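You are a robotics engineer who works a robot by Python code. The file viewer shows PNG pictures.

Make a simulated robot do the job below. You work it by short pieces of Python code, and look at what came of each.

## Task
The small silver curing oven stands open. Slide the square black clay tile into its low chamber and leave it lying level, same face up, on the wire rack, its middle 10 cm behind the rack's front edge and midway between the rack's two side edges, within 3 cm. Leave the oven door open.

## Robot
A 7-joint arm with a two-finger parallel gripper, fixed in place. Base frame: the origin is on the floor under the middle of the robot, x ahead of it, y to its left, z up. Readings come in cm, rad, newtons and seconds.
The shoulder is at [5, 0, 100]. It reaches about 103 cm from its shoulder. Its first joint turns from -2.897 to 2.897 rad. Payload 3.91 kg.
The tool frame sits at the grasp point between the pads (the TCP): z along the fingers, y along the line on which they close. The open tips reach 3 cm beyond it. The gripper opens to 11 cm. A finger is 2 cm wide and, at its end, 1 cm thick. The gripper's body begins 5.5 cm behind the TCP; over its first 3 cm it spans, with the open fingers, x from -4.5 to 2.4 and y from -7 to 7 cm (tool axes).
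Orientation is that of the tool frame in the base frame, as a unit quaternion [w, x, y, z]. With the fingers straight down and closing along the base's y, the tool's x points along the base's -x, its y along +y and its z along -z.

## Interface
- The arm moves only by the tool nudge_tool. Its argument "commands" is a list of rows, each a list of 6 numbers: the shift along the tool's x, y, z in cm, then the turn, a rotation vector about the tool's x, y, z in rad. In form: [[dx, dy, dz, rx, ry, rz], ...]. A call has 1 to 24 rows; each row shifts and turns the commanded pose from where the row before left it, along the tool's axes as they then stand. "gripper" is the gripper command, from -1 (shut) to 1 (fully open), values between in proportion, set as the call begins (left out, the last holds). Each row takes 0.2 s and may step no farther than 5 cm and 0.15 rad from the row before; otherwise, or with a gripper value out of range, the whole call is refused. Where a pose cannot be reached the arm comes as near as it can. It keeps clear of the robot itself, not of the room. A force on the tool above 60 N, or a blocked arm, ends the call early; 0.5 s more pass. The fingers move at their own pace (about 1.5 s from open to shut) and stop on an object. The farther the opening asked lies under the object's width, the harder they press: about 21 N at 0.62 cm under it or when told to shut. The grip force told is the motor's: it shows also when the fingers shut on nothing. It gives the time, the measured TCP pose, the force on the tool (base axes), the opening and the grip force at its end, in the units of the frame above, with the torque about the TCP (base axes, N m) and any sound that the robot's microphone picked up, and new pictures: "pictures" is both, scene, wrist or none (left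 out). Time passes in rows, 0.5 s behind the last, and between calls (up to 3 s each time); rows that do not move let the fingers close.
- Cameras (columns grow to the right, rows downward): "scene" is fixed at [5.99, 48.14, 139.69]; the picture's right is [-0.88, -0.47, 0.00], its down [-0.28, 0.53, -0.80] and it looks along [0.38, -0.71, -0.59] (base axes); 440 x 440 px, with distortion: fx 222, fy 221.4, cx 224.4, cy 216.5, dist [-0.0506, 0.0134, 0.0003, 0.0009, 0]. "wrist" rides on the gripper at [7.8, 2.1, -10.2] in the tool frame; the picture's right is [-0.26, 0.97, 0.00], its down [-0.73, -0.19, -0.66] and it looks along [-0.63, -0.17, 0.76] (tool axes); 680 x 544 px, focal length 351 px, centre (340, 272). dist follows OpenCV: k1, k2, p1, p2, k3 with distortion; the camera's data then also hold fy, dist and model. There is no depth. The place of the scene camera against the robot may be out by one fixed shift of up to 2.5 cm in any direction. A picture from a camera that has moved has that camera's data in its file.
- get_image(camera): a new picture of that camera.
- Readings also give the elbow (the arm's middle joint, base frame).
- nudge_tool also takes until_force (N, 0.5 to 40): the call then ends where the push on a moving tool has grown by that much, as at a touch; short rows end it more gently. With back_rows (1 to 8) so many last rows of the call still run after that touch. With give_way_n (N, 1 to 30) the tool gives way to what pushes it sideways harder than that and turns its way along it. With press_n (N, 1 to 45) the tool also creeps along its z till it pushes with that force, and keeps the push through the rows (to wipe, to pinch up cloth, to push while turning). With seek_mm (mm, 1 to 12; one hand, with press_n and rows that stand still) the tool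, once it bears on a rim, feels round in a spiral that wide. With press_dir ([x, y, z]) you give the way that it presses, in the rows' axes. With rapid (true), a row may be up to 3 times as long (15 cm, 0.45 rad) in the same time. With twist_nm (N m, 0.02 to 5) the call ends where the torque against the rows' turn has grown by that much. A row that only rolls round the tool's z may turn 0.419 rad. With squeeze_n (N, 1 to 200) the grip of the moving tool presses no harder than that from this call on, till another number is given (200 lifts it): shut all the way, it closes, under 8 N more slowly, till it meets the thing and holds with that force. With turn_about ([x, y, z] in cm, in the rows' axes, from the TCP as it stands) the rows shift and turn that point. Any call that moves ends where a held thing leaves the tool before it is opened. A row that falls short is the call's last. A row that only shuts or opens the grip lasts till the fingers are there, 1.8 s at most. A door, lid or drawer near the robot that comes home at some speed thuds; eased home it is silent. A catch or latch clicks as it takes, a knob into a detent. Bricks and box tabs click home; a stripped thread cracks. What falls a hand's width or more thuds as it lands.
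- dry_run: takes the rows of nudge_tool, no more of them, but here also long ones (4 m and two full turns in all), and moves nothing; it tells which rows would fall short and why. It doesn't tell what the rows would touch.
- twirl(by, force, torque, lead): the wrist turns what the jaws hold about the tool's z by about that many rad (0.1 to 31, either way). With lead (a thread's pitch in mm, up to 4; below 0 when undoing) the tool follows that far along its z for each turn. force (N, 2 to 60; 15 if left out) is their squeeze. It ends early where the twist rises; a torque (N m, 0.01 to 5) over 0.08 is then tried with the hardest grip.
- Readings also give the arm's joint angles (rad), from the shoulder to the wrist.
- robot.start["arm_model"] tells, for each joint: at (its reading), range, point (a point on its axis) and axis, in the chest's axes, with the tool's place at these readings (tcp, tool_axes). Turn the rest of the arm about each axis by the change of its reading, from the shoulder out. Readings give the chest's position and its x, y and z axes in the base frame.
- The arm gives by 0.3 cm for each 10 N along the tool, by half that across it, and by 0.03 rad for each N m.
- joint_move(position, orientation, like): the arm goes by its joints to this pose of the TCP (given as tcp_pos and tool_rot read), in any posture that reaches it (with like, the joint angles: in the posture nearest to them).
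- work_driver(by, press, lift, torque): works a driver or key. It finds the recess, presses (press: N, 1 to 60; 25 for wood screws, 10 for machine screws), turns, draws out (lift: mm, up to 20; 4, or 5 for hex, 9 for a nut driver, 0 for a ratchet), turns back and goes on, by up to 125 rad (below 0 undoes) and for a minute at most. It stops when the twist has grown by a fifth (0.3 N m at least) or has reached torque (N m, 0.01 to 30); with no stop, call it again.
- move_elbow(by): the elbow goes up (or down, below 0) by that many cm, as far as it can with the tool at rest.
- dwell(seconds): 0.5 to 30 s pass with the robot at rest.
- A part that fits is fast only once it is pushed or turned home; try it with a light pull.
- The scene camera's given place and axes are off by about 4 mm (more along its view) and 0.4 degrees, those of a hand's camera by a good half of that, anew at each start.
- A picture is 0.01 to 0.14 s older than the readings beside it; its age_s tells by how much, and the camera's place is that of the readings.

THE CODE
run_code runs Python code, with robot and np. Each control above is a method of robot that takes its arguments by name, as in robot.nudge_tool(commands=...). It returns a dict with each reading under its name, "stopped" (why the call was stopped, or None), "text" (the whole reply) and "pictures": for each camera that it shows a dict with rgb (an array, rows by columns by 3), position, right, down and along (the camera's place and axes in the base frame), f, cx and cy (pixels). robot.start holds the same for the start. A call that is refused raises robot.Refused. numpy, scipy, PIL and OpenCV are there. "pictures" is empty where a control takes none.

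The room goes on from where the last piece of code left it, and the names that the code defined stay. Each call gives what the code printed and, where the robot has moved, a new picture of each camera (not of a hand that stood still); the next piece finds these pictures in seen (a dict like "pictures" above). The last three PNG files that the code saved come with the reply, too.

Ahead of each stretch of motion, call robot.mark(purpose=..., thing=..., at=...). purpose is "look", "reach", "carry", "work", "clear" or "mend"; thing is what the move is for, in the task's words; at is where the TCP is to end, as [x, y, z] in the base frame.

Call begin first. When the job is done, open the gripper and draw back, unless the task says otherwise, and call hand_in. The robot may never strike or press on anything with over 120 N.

Request:
begin()

```text
The code runs in /workdir/runs/start0.
t: 0.0
tcp_pos: [54.04, -21.1, 110.0]
tool_rot: [0.0, 0.0, 1.0, 0.0]
contact_force: [0.8, 0.3, 0.2]
ft_torque: [0.0, -0.01, 0.01]
width: 11.0
grasp_force: 0.0
joint angles: [0.384, 0.25, -0.024, 1.649, 0.007, 1.243, -0.41]
elbow: [18.14, -5.48, 140.01]
chest position: [-0.01, -0.0, 99.93]
chest axes: [[1.0, 0.0, -0.0001], [0.0, 1.0, 0.0], [0.0001, 0.0, 1.0]]
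at 0 s; pictures: scene, wrist
```

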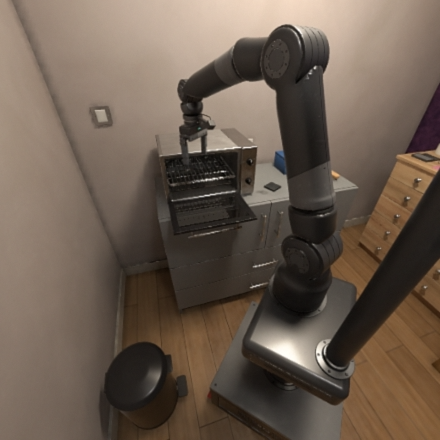

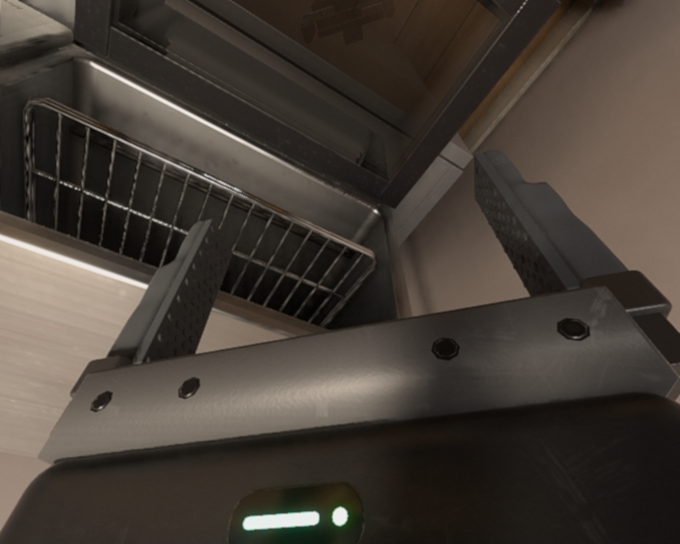

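```python
from PIL import Image
import cv2, json
s=robot.start
print(s.keys())
for k,v in s.items():
    if k!='pictures': print(k,v)
for c,p in s['pictures'].items():
    print(c,{k:v for k,v in p.items() if k!='rgb'})
def crop(p,box,sc,name,grid=None,gain=1.0):
    im=p['rgb'] if isinstance(p,dict) else p
    im=np.clip((im.astype(float)/255)**(1/gain)*255,0,255).astype(np.uint8)
    x0,y0,x1,y1=box
    c=cv2.resize(im[y0:y1,x0:x1],None,fx=sc,fy=sc,interpolation=cv2.INTER_CUBIC)
    c=np.ascontiguousarray(c)
    if grid:
        for x in range((x0//grid+1)*grid,x1,grid):
            X=int((x-x0+0.5)*sc); cv2.line(c,(X,0),(X,8),(255,255,0),1); cv2.putText(c,str(x),(X-12,20),0,0.4,(255,255,0),1)
            for y in range((y0//grid+1)*grid,y1,grid):
                Y=int((y-y0+0.5)*sc); cv2.circle(c,(X,Y),1,(255,255,0),-1)
        for y in range((y0//grid+1)*grid,y1,grid):
            Y=int((y-y0+0.5)*sc); cv2.line(c,(0,Y),(8,Y),(255,255,0),1); cv2.putText(c,str(y),(10,Y+4),0,0.4,(255,255,0),1)
    Image.fromarray(c).save(name)
S0=s['pictures']['scene'];W0=s['pictures']['wrist']
ims=[robot.get_image(camera='scene') for i in range(8)]
print(ims[0].keys())
```

```text
dict_keys(['stopped', 'text', 't', 'tcp_pos', 'tool_rot', 'contact_force', 'ft_torque', 'width', 'grasp_force', 'joint angles', 'elbow', 'chest position', 'chest axes', 'pictures', 'arm_model'])
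stopped None
text t: 0.0
tcp_pos: [54.04, -21.1, 110.0]
tool_rot: [0.0, 0.0, 1.0, 0.0]
contact_force: [0.8, 0.3, 0.2]
ft_torque: [0.0, -0.01, 0.01]
width: 11.0
grasp_force: 0.0
joint angles: [0.384, 0.25, -0.024, 1.649, 0.007, 1.243, -0.41]
elbow: [18.14, -5.48, 140.01]
chest position: [-0.01, -0.0, 99.93]
chest axes: [[1.0, 0.0, -0.0001], [0.0, 1.0, 0.0], [0.0001, 0.0, 1.0]]
t 0.0
tcp_pos [54.04, -21.1, 110.0]
tool_rot [0.0, 0.0, 1.0, 0.0]
contact_force [0.8, 0.3, 0.2]
ft_torque [0.0, -0.01, 0.01]
width 11.0
grasp_force 0.0
joint angles [0.384, 0.25, -0.024, 1.649, 0.007, 1.243, -0.41]
elbow [18.14, -5.48, 140.01]
chest position [-0.01, -0.0, 99.93]
chest axes [[1.0, 0.0, -0.0001], [0.0, 1.0, 0.0], [0.0001, 0.0, 1.0]]
arm_model {'at': [0.38467, 0.25028, -0.02513, 1.64916, 0.00663, 1.2425, -0.41103], 'range': [[-2.86234, 2.86234], [-1.46608, 2.05949], [-2.56563, 2.56563], [0.03491, 2.56563], [-2.86234, 2.86234], [-2.00713, 2.00713], [-3.00197, 3.00197]], 'point': [[5.0, 0.0, -17.98], [4.99, 0.0, 0.02], [7.89, -1.17, 12.23], [18.15, -5.43, 39.74], [30.44, -10.76, 39.36], [54.04, -21.05, 30.59], [54.04, -21.05, 23.59]], 'axis': [[0.0001, 0.0, -1.0], [0.3752, 0.927, 0.0], [0.2295, -0.0929, 0.9689], [0.3976, 0.9175, -0.0062], [0.8677, -0.3782, -0.3225], [0.3996, 0.9167, 0.0], [0.0, 0.0, -1.0]], 'slides': [False, False, False, False, False, False, False], 'tcp': [54.04, -21.05, 10.09], 'tool_axes': [[-1.0, 0.0001, 0.0], [0.0001, 1.0, 0.0], [0.0, 0.0, -1.0]]}
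scene {'position': array([  5.99,  48.14, 139.69]), 'right': array([-0.8839, -0.4677,  0.    ]), 'down': array([-0.2783,  0.5259, -0.8037]), 'along': array([ 0.3759, -0.7104, -0.595 ]), 'f': 222.0, 'cx': 224.4, 'cy': 216.5, 'fy': 221.4, 'dist': array([-0.0506,  0.0134,  0.0003,  0.0009,  0.    ]), 'model': 'radial', 'age_s': 0.034}
wrist {'position': array([ 46.18, -18.85, 120.29]), 'right': array([2.582e-01, 9.661e-01, 8.000e-04]), 'down': array([ 0.73  , -0.1956,  0.6548]), 'along': array([ 0.6327, -0.1686, -0.7558]), 'f': 350.8, 'cx': 340.0, 'cy': 272.0, 'age_s': 0.026}
dict_keys(['stopped', 'text', 'taken', 'pictures'])
at 0 s; pictures: none, as the robot has not moved
```

```python
def avg(cam,n=8):
    ps=[robot.get_image(camera=cam)['pictures'][cam] for i in range(n)]
    p=dict(ps[-1]); p['rgb']=np.mean([q['rgb'].astype(float) for q in ps],0).round().astype(np.uint8); return p
S0=avg('scene',12); W0=avg('wrist',6)
crop(S0,(140,110,290,250),7,'a.png',grid=10,gain=1.5)
crop(S0,(240,130,370,230),8,'b.png',grid=10,gain=1.3)
crop(W0,(0,0,680,400),2,'c.png',grid=50,gain=1.6)
```

```text
at 0 s; pictures: a.png, b.png, c.png
```

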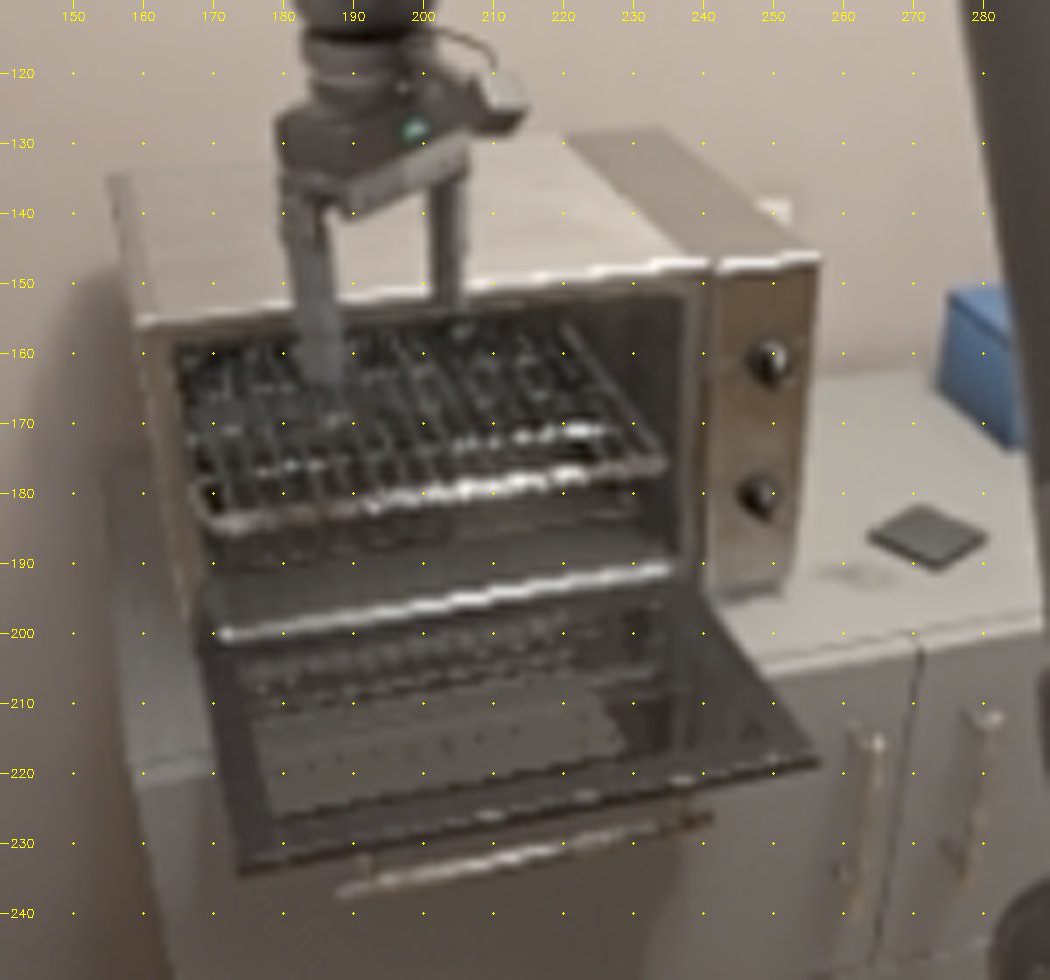

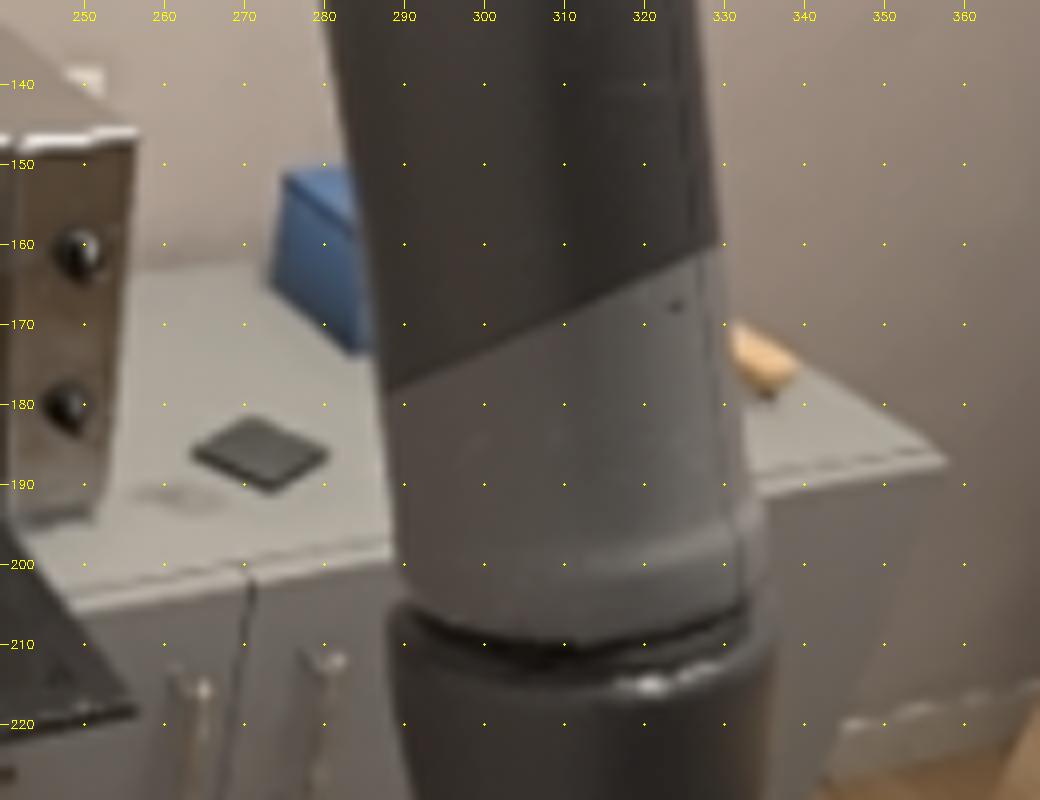

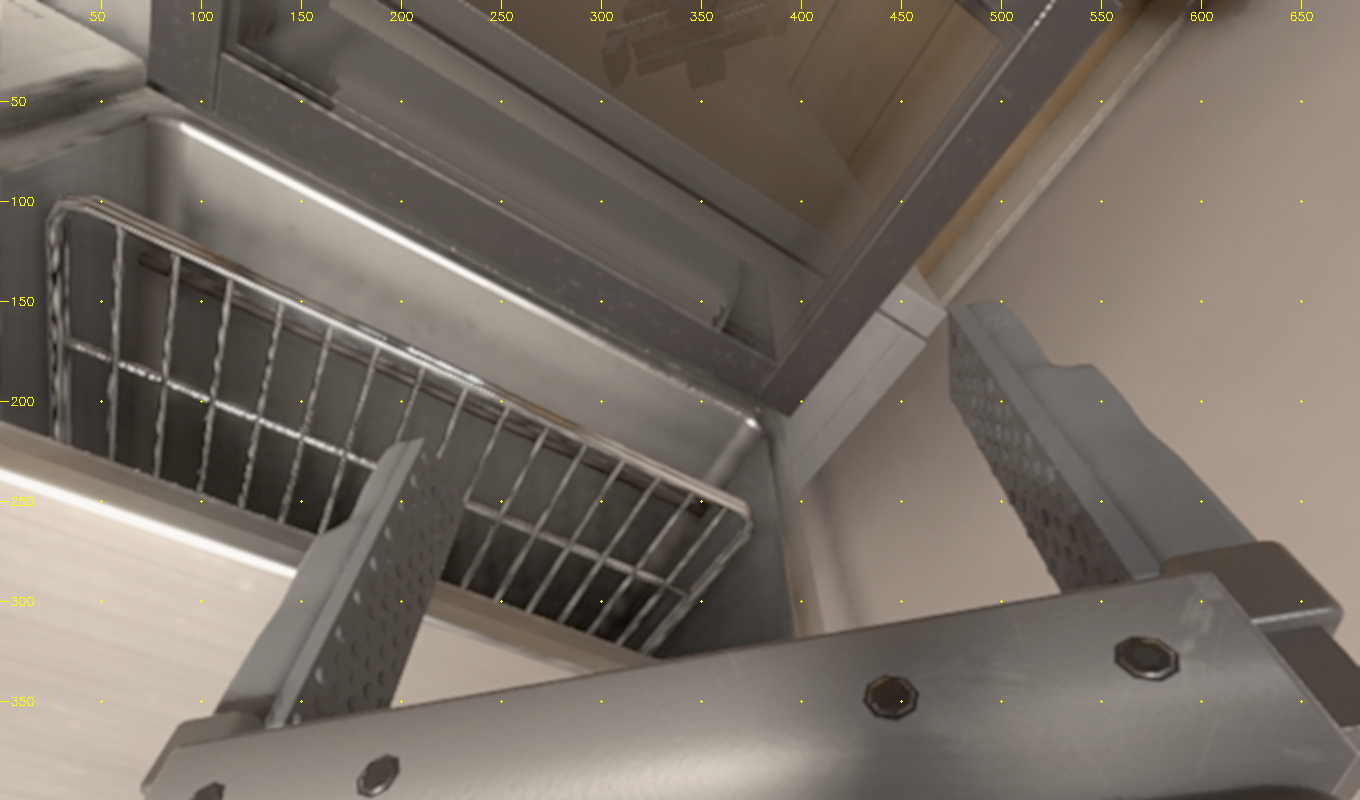

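```python
def ray(p,uv):
    u,v=uv
    fy=p.get('fy',p['f'])
    if 'dist' in p:
        K=np.array([[p['f'],0,p['cx']],[0,fy,p['cy']],[0,0,1]])
        x,y=cv2.undistortPoints(np.array([[[u,v]]],float),K,np.array(p['dist'],float))[0,0]
    else: x,y=(u-p['cx'])/p['f'],(v-p['cy'])/fy
    d=x*np.array(p['right'])+y*np.array(p['down'])+np.array(p['along'])
    return np.array(p['position'],float),d/np.linalg.norm(d)
def proj(p,X):
    X=np.atleast_2d(np.array(X,float))-p['position']
    c=np.stack([X@p['right'],X@p['down'],X@p['along']],1)
    K=np.array([[p['f'],0,p['cx']],[0,p.get('fy',p['f']),p['cy']],[0,0,1]])
    return cv2.projectPoints(c,np.zeros(3),np.zeros(3),K,np.array(p.get('dist',np.zeros(5)),float))[0][:,0]
def tri(*obs):
    A=np.zeros((3,3));b=np.zeros(3);rs=[ray(p,uv) for p,uv in obs]
    for o,d in rs:
        M=np.eye(3)-np.outer(d,d);A+=M;b+=M@o
    X=np.linalg.solve(A,b)
    return X,[float(np.linalg.norm(np.cross(X-o,d))) for o,d in rs]
def onz(p,uv,z):
    o,d=ray(p,uv);return o+d*(z-o[2])/d[2]
np.set_printoptions(precision=2,suppress=True)
for n,a,b in [('rackR',(234.5,175.7),(27,96)),('rackL',(168.5,184.7),(377,256)),('lipR',(236,190.5),(78,56)),('lipL',(170,200.3),(380,210)),('cabFL',(158.5,219.5),(463,168)),('cabFL2',(158.5,221.5),(472,153)),('doorL',(167.5,201),(395,207))]:
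    print(n,*tri((S0,a),(W0,b)))
print(proj(S0,[[54.04,-21.1+6,107],[54.04,-21.1-6,107],W0['position']]))
for z in (70,73,76,80):
    print(z,[onz(S0,uv,z)[:2] for uv in [(263.4,186),(271,181.6),(280.6,186.2),(273.2,190.6)]])
    print('  edge',[onz(S0,uv,z)[:2] for uv in [(158.5,221.5),(250,205),(288,198.5),(358,187),(256,163.5)]])
```

```text
rackR [ 47.72 -42.96  91.26] [0.8620552715645201, 0.8620552715645119]
rackL [ 71.32 -20.89  89.92] [0.7498020590425133, 0.7498020590425136]
lipR [ 46.49 -42.75  83.22] [0.8543573105024823, 0.8543573105024813]
lipL [ 70.45 -19.56  82.3 ] [0.942249222355743, 0.9422492223557397]
cabFL [69.11 -8.53 78.68] [0.6844725399450398, 0.6844725399450312]
cabFL2 [67.64 -7.29 78.79] [0.9593881930711938, 0.9593881930711758]
doorL [ 70.18 -17.65  83.  ] [1.0291074052183407, 1.029107405218334]
[[189.86 162.09]
 [206.73 151.91]
 [212.01 125.4 ]]
70 [array([ 43.24, -76.45]), array([ 40.82, -84.72]), array([ 33.26, -81.51]), array([ 35.74, -73.67])]
  edge [array([ 77.97, -15.38]), array([ 42.32, -51.59]), array([ 25.01, -68.74]), array([ -12.23, -104.99]), array([  60.89, -108.56])]
73 [array([ 41.64, -71.09]), array([ 39.32, -79.  ]), array([ 32.08, -75.93]), array([ 34.46, -68.43])]
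  edge [array([ 74.87, -12.64]), array([ 40.75, -47.3 ]), array([ 24.19, -63.71]), array([-11.44, -98.39]), array([  58.52, -101.81])]
76 [array([ 40.04, -65.73]), array([ 37.82, -73.28]), array([ 30.91, -70.34]), array([ 33.18, -63.18])]
  edge [array([71.77, -9.91]), array([ 39.19, -43.  ]), array([ 23.37, -58.67]), array([-10.66, -91.8 ]), array([ 56.16, -95.07])]
80 [array([ 37.9 , -58.58]), array([ 35.82, -65.66]), array([ 29.34, -62.9 ]), array([ 31.47, -56.19])]
  edge [array([67.64, -6.26]), array([ 37.11, -37.28]), array([ 22.28, -51.97]), array([ -9.61, -83.01]), array([ 53.01, -86.07])]
at 0 s; pictures: none, as the robot has not moved
```

```python
crop(S0,(165,85,235,175),12,'a.png',grid=10,gain=1.6)
crop(W0,(0,20,220,300),4,'b.png',grid=20,gain=1.6)
crop(W0,(260,110,500,350),4,'c.png',grid=20,gain=1.6)
def onplane(p,uv,P0,n):
    o,d=ray(p,uv);return o+d*((np.array(P0)-o)@n)/(d@n)
n=np.array([0.695,-0.719,0]);P0=np.array([58.5,-31.1,83])
for uv in [(164,158.7),(237.5,151.5),(159,155),(240,147),(256.5,145.7),(251.5,193)]:
    print(uv,onplane(S0,uv,P0,n))
for uv in [(0,212),(150,268),(0,237),(145,286),(300,325)]:
    print(uv,onplane(W0,uv,P0,n))
```

```text
(164, 158.7) [ 70.72 -19.29 103.8 ]
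(237.5, 151.5) [ 47.02 -42.2  103.49]
(159, 155) [ 72.   -18.05 105.64]
(240, 147) [ 46.21 -42.98 105.48]
(256.5, 145.7) [ 40.39 -48.6  105.35]
(251.5, 193) [ 40.8  -48.21  80.06]
(0, 212) [ 50.89 -38.45 104.4 ]
(150, 268) [ 56.29 -33.24 104.36]
(0, 237) [ 51.58 -37.79 105.95]
(145, 286) [ 56.49 -33.04 105.77]
(300, 325) [ 63.45 -26.31 104.39]
at 0 s; pictures: a.png, b.png, c.png
```

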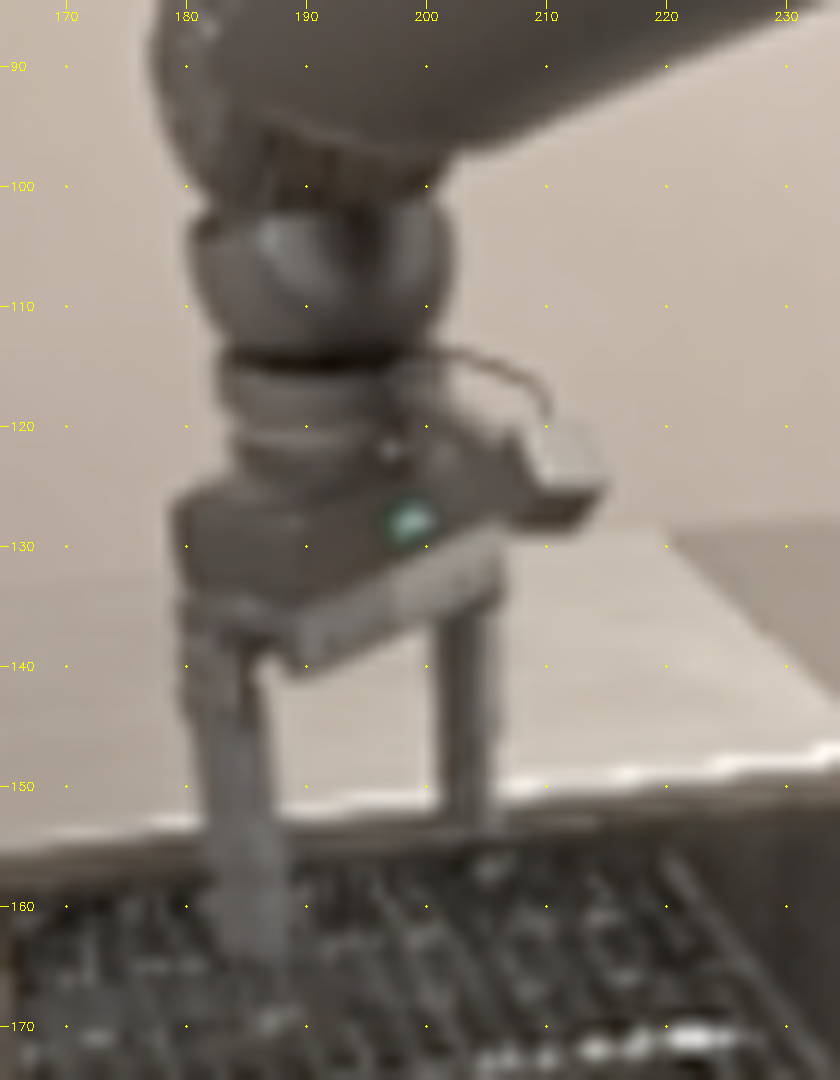

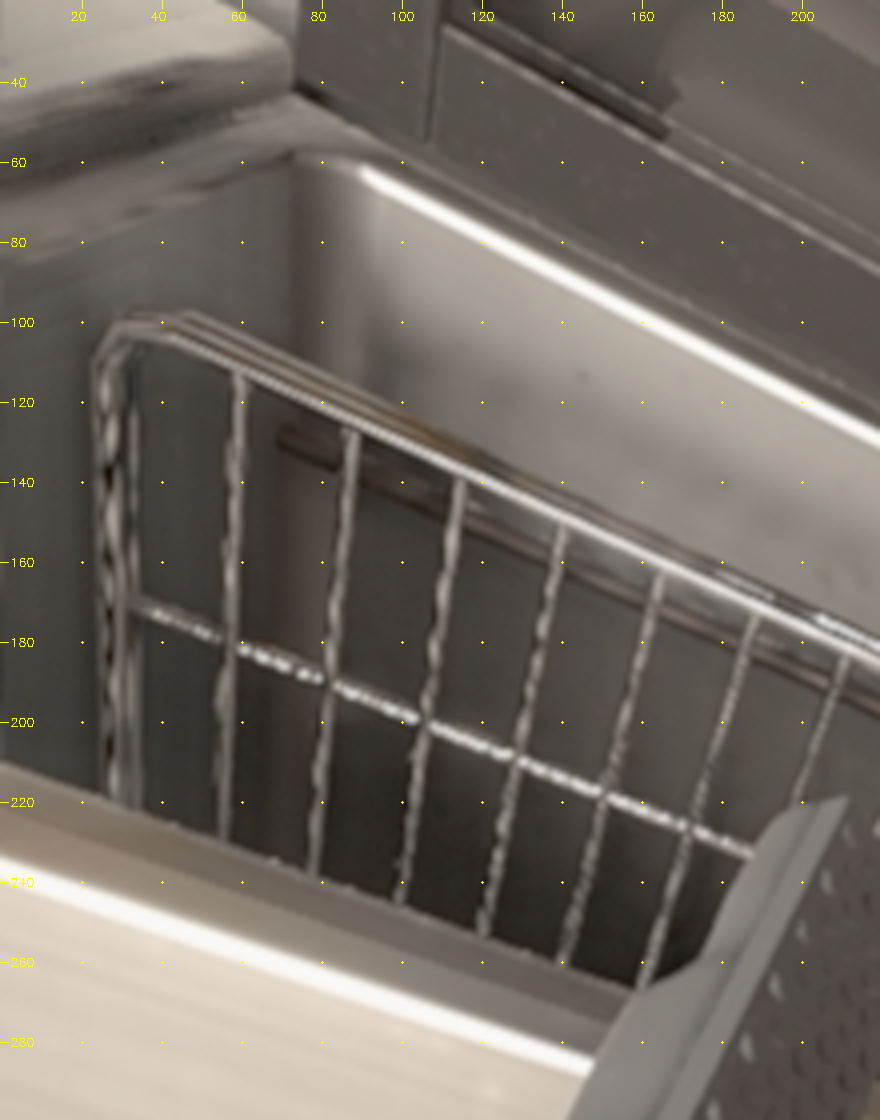

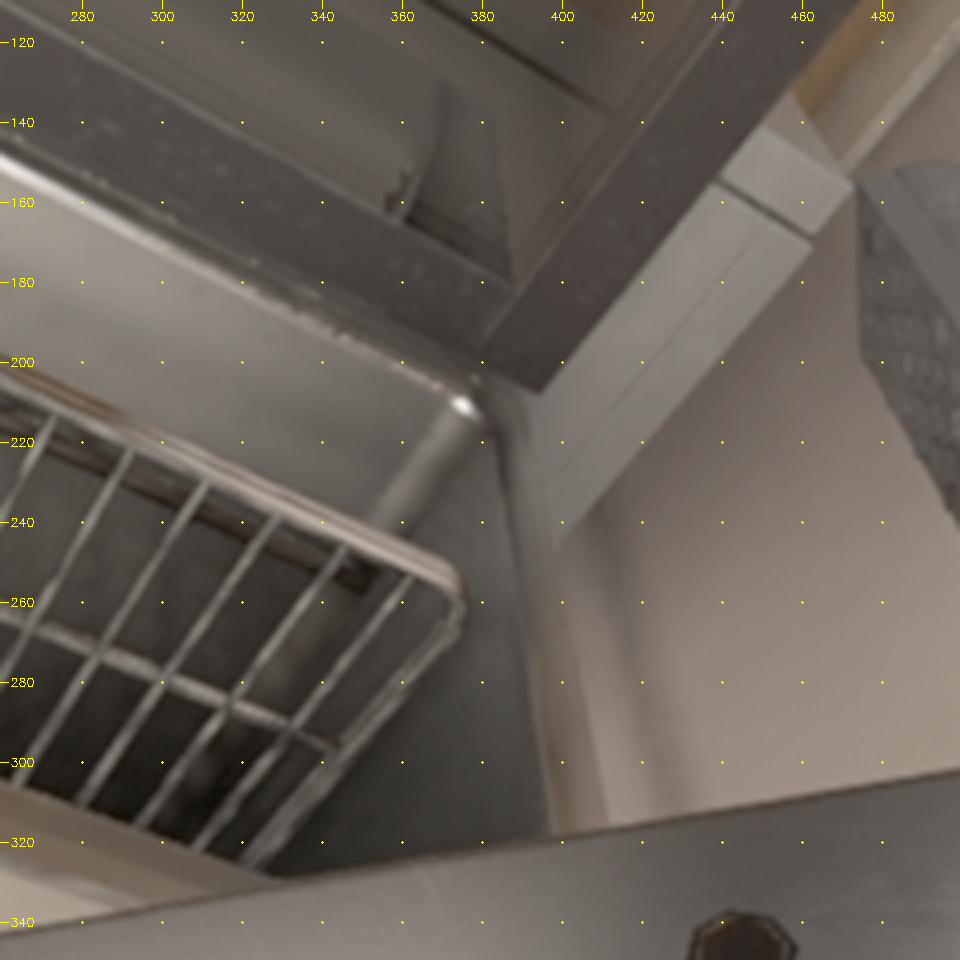

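```python
from scipy.spatial.transform import Rotation as Rot, Slerp
from scipy.interpolate import PchipInterpolator
def q2R(q): return Rot.from_quat([q[1],q[2],q[3],q[0]])
def HP(h,p):
    h,p=np.radians([h,p]); f=np.array([np.cos(h),np.sin(h),0]); y=np.array([-np.sin(h),np.cos(h),0])
    z=f*np.cos(p)-np.array([0,0,1])*np.sin(p); return Rot.from_matrix(np.stack([np.cross(y,z),y,z],1))
def plan(cur,wps,step=3.5,astep=0.1,minrows=3):
    # cur, wps: [x,y,z,heading,pitch]
    W=np.array([cur]+list(wps),float)
    d=[max(np.linalg.norm(b[:3]-a[:3])/step,(HP(*a[3:]).inv()*HP(*b[3:])).magnitude()/astep,1e-3) for a,b in zip(W[:-1],W[1:])]
    t=np.r_[0,np.cumsum(d)]; F=PchipInterpolator(t,W)
    N=max(minrows,int(np.ceil(t[-1]))+2)
    w=np.minimum(np.minimum(np.arange(N)+1,N-np.arange(N)),3).astype(float)
    return F(np.cumsum(w)/w.sum()*t[-1])
def torows(p,R,path):
    rows=[];p=np.array(p,float)
    for w in path:
        R2=HP(*w[3:]); rows.append([float(v) for v in np.r_[R.inv().apply(w[:3]-p),(R.inv()*R2).as_rotvec()]]); p,R=w[:3],R2
    return rows
cur=np.array([54.04,-21.1,110,0,90.])
def go(wps,step=3.5,astep=0.1,minrows=3,**kw):
    global cur,last
    path=plan(cur,wps,step,astep,minrows)
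    r=robot.nudge_tool(commands=torows(cur[:3],HP(*cur[3:]),path),**kw)
    cur=np.array(wps[-1],float); last=r
    print(r['text']); print('err',np.array(r['tcp_pos'])-cur[:3],np.degrees((q2R(r['tool_rot'])*HP(*cur[3:]).inv()).as_rotvec()))
    return r
wps=[[28,-50,104,-19,75],[26,-58,90,-19,50],[29.5,-60.5,82,-19,28],[24,-54,93,-22,28],[34,-27,97,-38,28],[50,-22,96,-46,28],[63.5,-36,93,-46,28]]
print(robot.dry_run(commands=torows(cur[:3],HP(*cur[3:]),np.array(wps,float)))['text'])
R0=q2R(s['tool_rot'])
camT={k:R0.inv().apply(np.array(W0[k])-(np.array(s['tcp_pos']) if k=='position' else 0)) for k in ('position','right','down','along')}
def wcam(w):
    R=HP(*w[3:]); p={k:R.apply(v) for k,v in camT.items()}; p['position']=p['position']+np.array(w[:3]); p.update(f=W0['f'],cx=340.,cy=272.); return p
for w in wps[:2]+[[30,-47,105,-17,76]]:
    print(proj(wcam(w),[[34,-62,79],[24,-52,79],[34,-42,79],[47.7,-43,91],[40.4,-48.6,105],[59,-32,91]]))
```

```text
would fall short: row 5, 6, 7 (row 5: joint 4 at its end (1 is at the shoulder); short by 12.5 cm and 0.122 rad; another posture of the arm reaches the last pose)
[[258.24 136.59]
 [260.86 -35.11]
 [441.13   6.47]
 [514.19 215.94]
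 [473.59 360.74]
 [652.2  231.92]]
[[ 319.78  127.98]
 [ 410.8  -156.24]
 [ 722.42  -80.31]
 [ 677.62  249.38]
 [ 672.68  514.85]
 [ 806.19  231.52]]
[[221.71 133.71]
 [215.7  -35.91]
 [394.79  12.36]
 [466.04 217.43]
 [404.85 352.71]
 [601.65 237.39]]
at 0 s; pictures: scene, wrist
```

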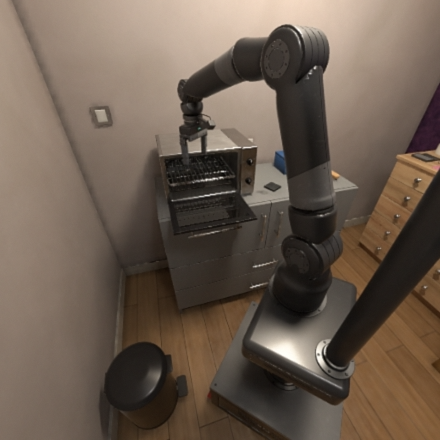

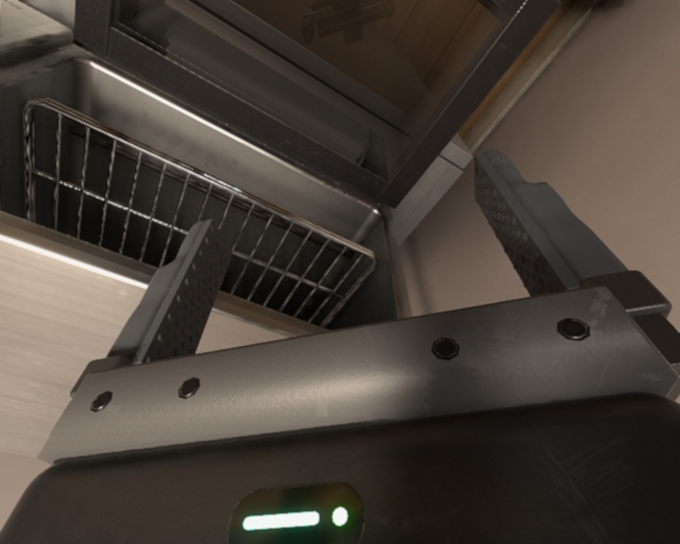

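```python
robot.mark(purpose="reach",thing="square black clay tile",at=[30,-60.5,82])
r=go([[29,-49,104,-18,82]])
W1=avg('wrist',6);S1=avg('scene',12)
crop(S1,(200,100,340,230),7,'a.png',grid=10,gain=1.5)
```

```text
t: 3.0
tcp_pos: [29.14, -48.96, 104.12]
tool_rot: [0.071, 0.156, 0.985, -0.008]
contact_force: [0.4, 0.6, 0.3]
ft_torque: [-0.01, 0.02, 0.01]
width: 11.0
grasp_force: 0.1
joint angles: [0.901, 0.288, -0.304, 1.773, 0.232, 1.018, -0.991]
elbow: [13.76, -13.0, 139.43]
joints allow a turn about the tool's z of: [4.712, -2.094]
chest position: [-0.02, -0.0, 99.93]
chest axes: [[1.0, 0.0, 0.0], [0.0, 1.0, 0.0], [0.0, 0.0, 1.0]]
err [0.14 0.04 0.12] [ 0.29 -0.29  0.03]
at 3 s; pictures: scene, wrist, a.png
```

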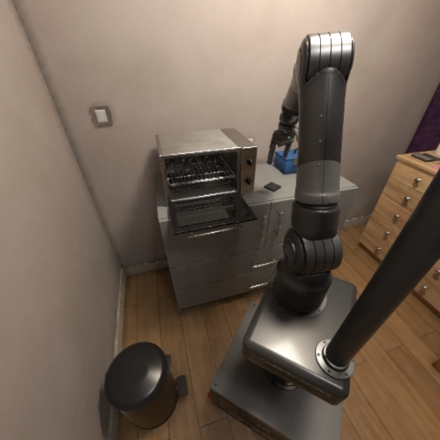

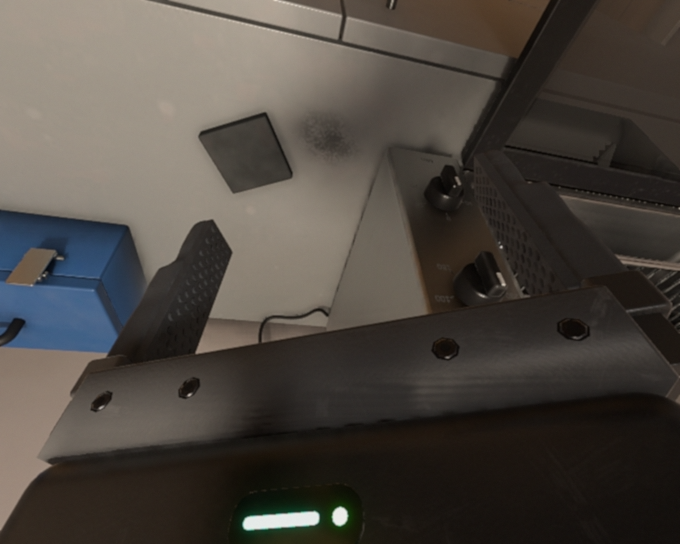

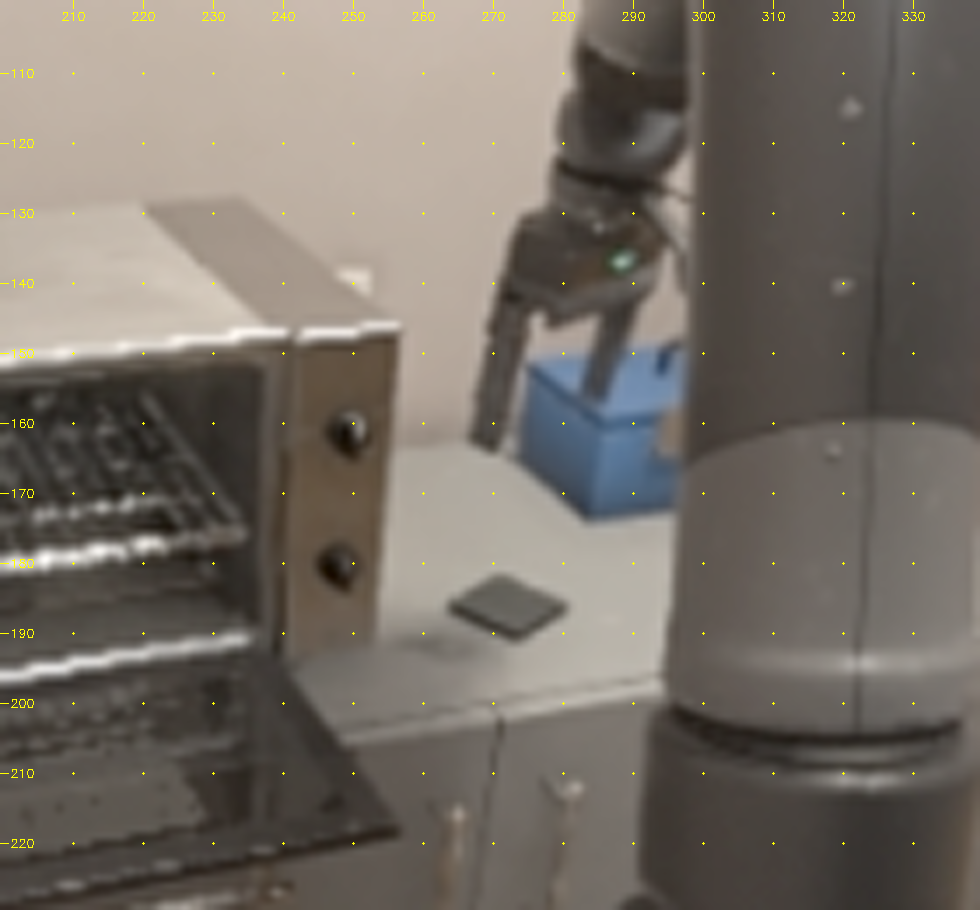

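```python
r1=last
crop(W1,(185,100,305,205),9,'a.png',grid=10,gain=1.8)
crop(W1,(150,0,560,180),3,'b.png',grid=20,gain=1.4)
crop(W1,(380,60,680,330),4,'c.png',grid=20,gain=1.8)
def tp(r,v): return np.array(r['tcp_pos'])+q2R(r['tool_rot']).apply(v)
print(proj(S1,tp(r1,[[0,6,3],[0,-6,3]])))
```

```text
[[270.51 161.69]
 [285.64 155.01]]
at 3 s; pictures: a.png, b.png, c.png
```

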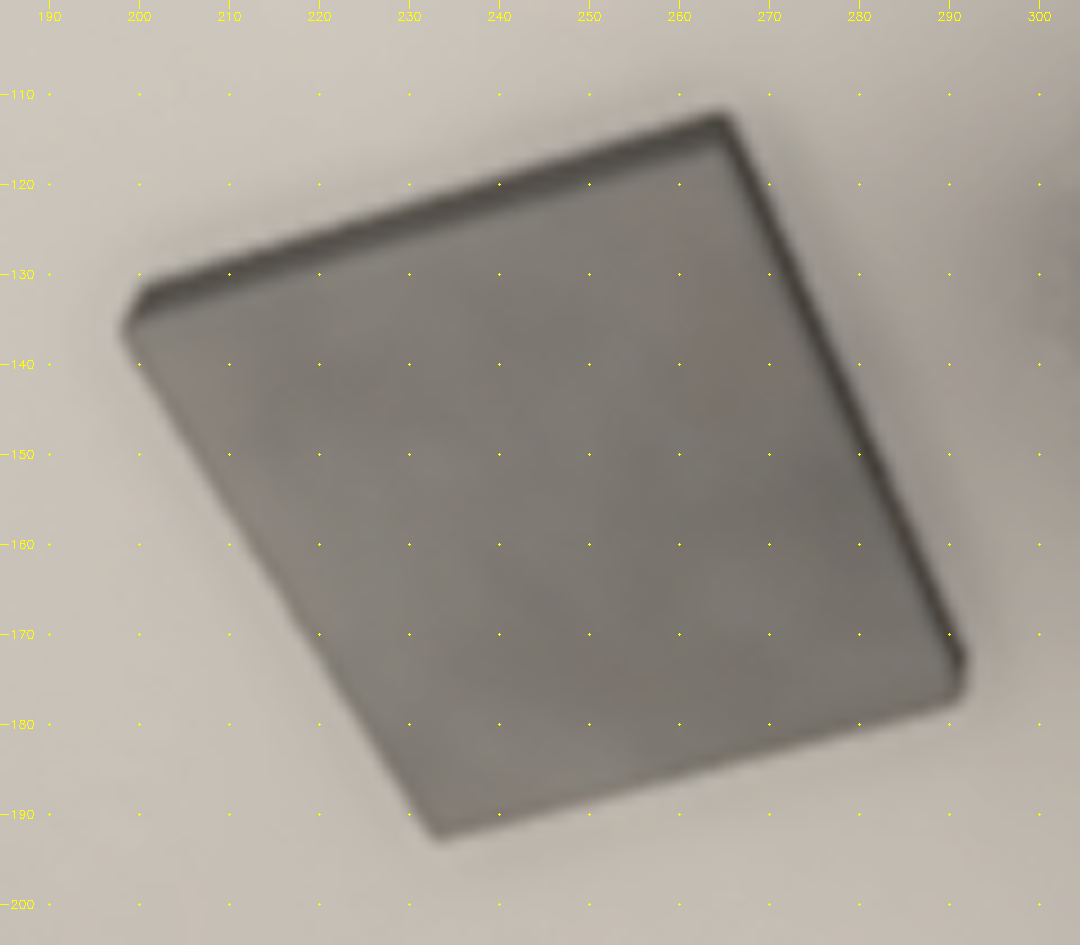

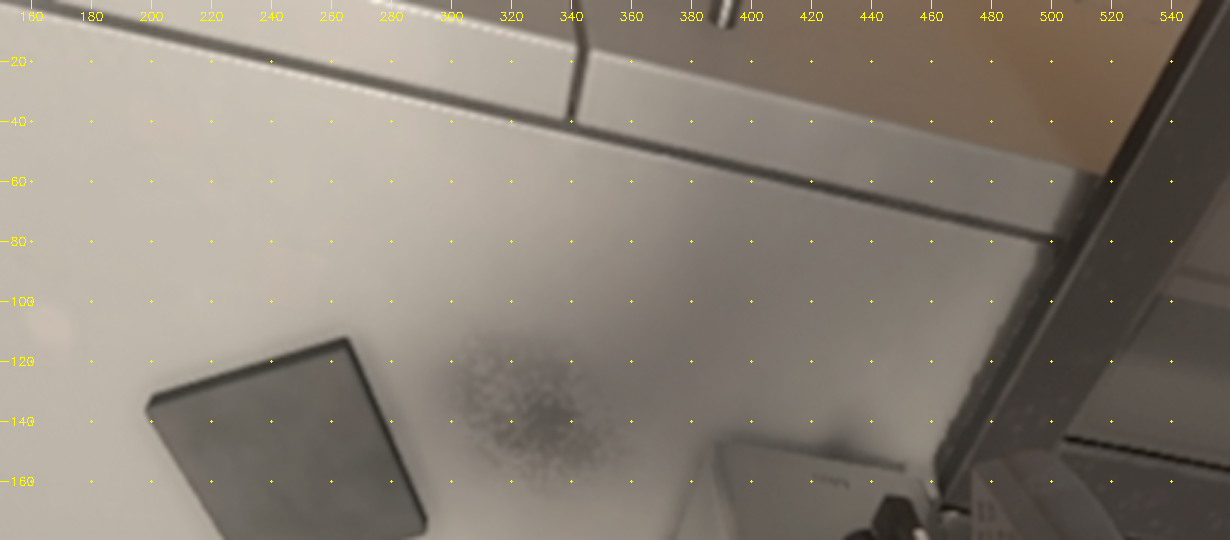

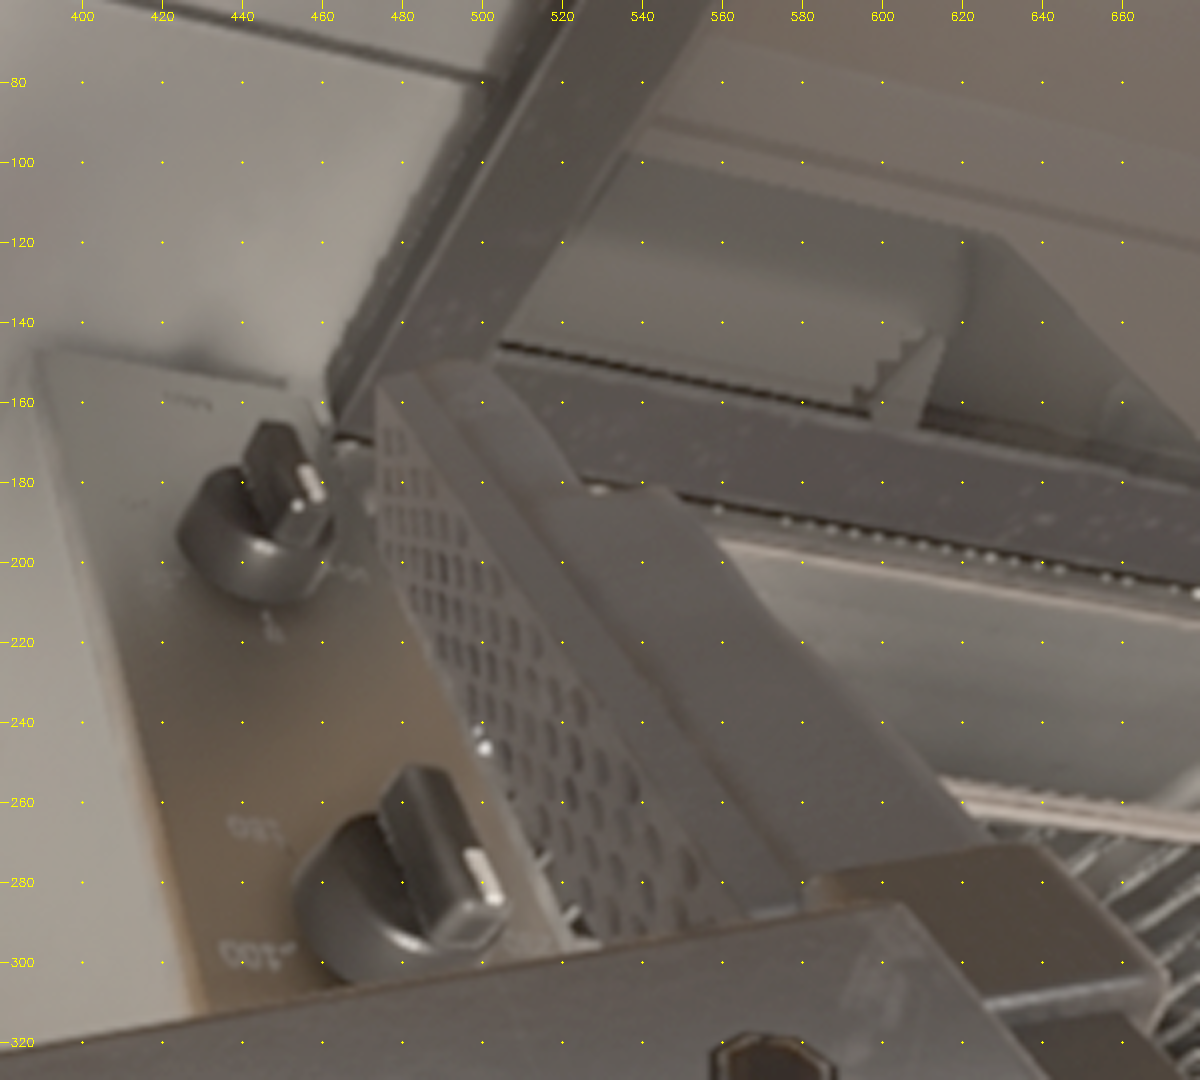

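```python
from scipy.optimize import least_squares
r0=s
def adj(p,dp,dr,R=None):
    q=dict(p)
    if R is not None: dp=R.apply(dp);dr=R.apply(dr)
    D=Rot.from_rotvec(dr); q['position']=np.array(p['position'])+dp
    for k in('right','down','along'): q[k]=D.apply(p[k])
    return q
views={'W0':(W0,r0),'W1':(W1,r1)}
pts={
't_fl':{'S':(263.5,186),'W1':(290.5,177.8)},
't_fr':{'S':(271,181.5),'W1':(232.8,193.3)},
't_nr':{'S':(280.8,186),'W1':(197.7,136.3)},
't_nl':{'S':(273.4,190.3),'W1':(264,116)},
'gap':{'S':(271,202),'W1':(343.5,15.5)},
'doorin':{'W0':(110.5,26),'W1':(503,148)},
'hinge':{'W0':(73.5,39),'W1':(464,167)},
'rackR':{'S':(234.8,175.7),'W0':(25,94)},
'rackL':{'S':(168.5,185),'W0':(378,256)},
'cabFL2':{'S':(158.7,222),'W0':(472.5,156)},
'ovBR':{'S':(251.7,192),'W1':(388,146)},
}
toolobs=[(r0,[0,6,3],(185.3,164.6)),(r1,[0,6,3],(268.7,163.1)),(r1,[0,-6,3],(284.4,156.2))]
ledobs=[(r0,(198.8,127.8)),(r1,(288.3,136.7))]
def cams(x):
    C={'S':adj(S0,x[0:3],x[3:6])}
    for k,(p,r) in views.items(): C[k]=adj(p,x[6:9],x[9:12],q2R(r['tool_rot']))
    return C
def BA(extra=None):
    names=list(pts);C=cams(np.zeros(12))
    X0=[tri(*[(C[c],uv) for c,uv in pts[n].items()])[0] for n in names]
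    def res(x):
        C=cams(x);e=[x[0:3]/1.5,x[3:6]/0.005,x[6:9]/0.2,x[9:12]/0.003,(x[12:15]-[2.5,0,-9])/[0.7,1,2]]
        P=dict(zip(names,x[15:].reshape(-1,3)))
        for n in names:
            for c,uv in pts[n].items(): e.append((proj(C[c],P[n])[0]-uv)/(0.5 if c=='S' else 1.0))
        for r,v,uv in toolobs: e.append((proj(C['S'],tp(r,v))[0]-uv)/0.5)
        for r,uv in ledobs: e.append((proj(C['S'],tp(r,x[12:15]))[0]-uv)/0.3)
        e.append((proj(C['W0'],tp(r0,x[12:15]))[0]-(297,519))/5)
        if extra: e.append(np.array(extra(C,P)).ravel())
        return np.concatenate(e)
    o=least_squares(res,np.r_[np.zeros(12),2.5,0,-9,np.ravel(X0)],loss='soft_l1')
    print('cost',o.cost,'S',o.x[:3],np.degrees(o.x[3:6]),'W',o.x[6:9],np.degrees(o.x[9:12]),'led',o.x[12:15])
    P=dict(zip(names,o.x[15:].reshape(-1,3)));C=cams(o.x)
    for n in names: print(n,P[n],{c:(proj(C[c],P[n])[0]-uv).round(1) for c,uv in pts[n].items()})
    return C,P,o.x
print(proj(W0,tp(r0,[[1,5.5,3],[-1,5.5,3],[1,-5.5,3],[-1,-5.5,3]])))
C,P,xx=BA()
zc=np.mean([P[k][2] for k in P if k.startswith('t_')])
T=np.array([onz(C['W1'],pts[k]['W1'],zc) for k in('t_nl','t_fl','t_fr','t_nr')]);print(T,T.mean(0))
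for i in range(4):
    d=T[(i+1)%4]-T[i];print(np.linalg.norm(d),np.degrees(np.arctan2(d[1],d[0])))
for th in(0.5,0.6,0.7,0.8): print(th,proj(C['W1'],T-[0,0,th]).ravel())
E=np.array([onz(C['W1'],uv,zc-0.7) for uv in[(280,0),(343.5,15.5),(510,57)]]);print(E)
d=E[2]-E[0];d/=np.linalg.norm(d);n=np.array([d[1],-d[0],0]);print(np.degrees(np.arctan2(n[1],n[0])),(T.mean(0)-E[0])@n)
crop(W1,(170,200,260,290),8,'a.png',grid=10,gain=1.8)
crop(W0,(450,130,540,220),8,'b.png',grid=10,gain=1.8)
```

```text
[[464.24 162.22]
 [465.82 205.33]
 [211.98 223.3 ]
 [232.21 257.13]]
cost 7.848711576805744 S [-0.27 -2.18  0.1 ] [-0.01  0.16  0.02] W [-0.09 -0.    0.03] [ 0.02 -0.09 -0.15] led [ 2.78  0.36 -8.93]
t_fl [ 37.05 -58.94  81.12] {'S': array([-0.3, -0.2]), 'W1': array([-0.1, -0.2])}
t_fr [ 34.86 -64.98  81.65] {'S': array([-0.3, -0.2]), 'W1': array([-0.1, -0.2])}
t_nr [ 28.59 -63.27  81.18] {'S': array([-0.2, -0.1]), 'W1': array([-0.1, -0.1])}
t_nl [ 30.6  -56.83  81.13] {'S': array([0., 0.]), 'W1': array([0., 0.])}
gap [ 28.39 -46.82  80.07] {'S': array([0.2, 0.1]), 'W1': array([0.1, 0.1])}
doorin [ 44.92 -39.37  82.79] {'W0': array([-0.3,  0.5]), 'W1': array([ 0.2, -0.6])}
hinge [ 44.88 -43.18  82.81] {'W0': array([-0.1,  0.1]), 'W1': array([ 0. , -0.2])}
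rackR [ 47.18 -43.58  91.53] {'S': array([ 0.2, -0.1]), 'W0': array([0.1, 0. ])}
rackL [ 69.36 -20.81  91.5 ] {'S': array([0.4, 0.2]), 'W0': array([0.2, 0.3])}
cabFL2 [66.54 -8.01 80.12] {'S': array([0.3, 0.1]), 'W0': array([0.2, 0.2])}
ovBR [ 39.36 -48.66  81.61] {'S': array([0.6, 0.4]), 'W1': array([0.2, 0.3])}
[[ 30.56 -56.78  81.27]
 [ 37.   -58.88  81.27]
 [ 35.05 -65.24  81.27]
 [ 28.58 -63.22  81.27]] [ 32.8  -61.03  81.27]
6.778960928985568 -18.074250065889768
6.654132413497248 -107.09804417667912
6.776581607829416 162.64550445854024
6.739295627138771 72.91439626380223
0.5 [264.54 113.51 290.73 175.09 233.52 190.54 198.88 133.7 ]
0.6 [264.65 113.01 290.78 174.55 233.67 189.99 199.12 133.18]
0.7 [264.76 112.51 290.83 174.02 233.81 189.45 199.35 132.66]
0.8 [264.87 112.02 290.88 173.48 233.96 188.9  199.58 132.14]
[[ 24.88 -50.23  80.57]
 [ 28.27 -46.78  80.57]
 [ 38.4  -36.55  80.57]]
-44.65313971840758 13.221802496672543
at 3 s; pictures: a.png, b.png
```

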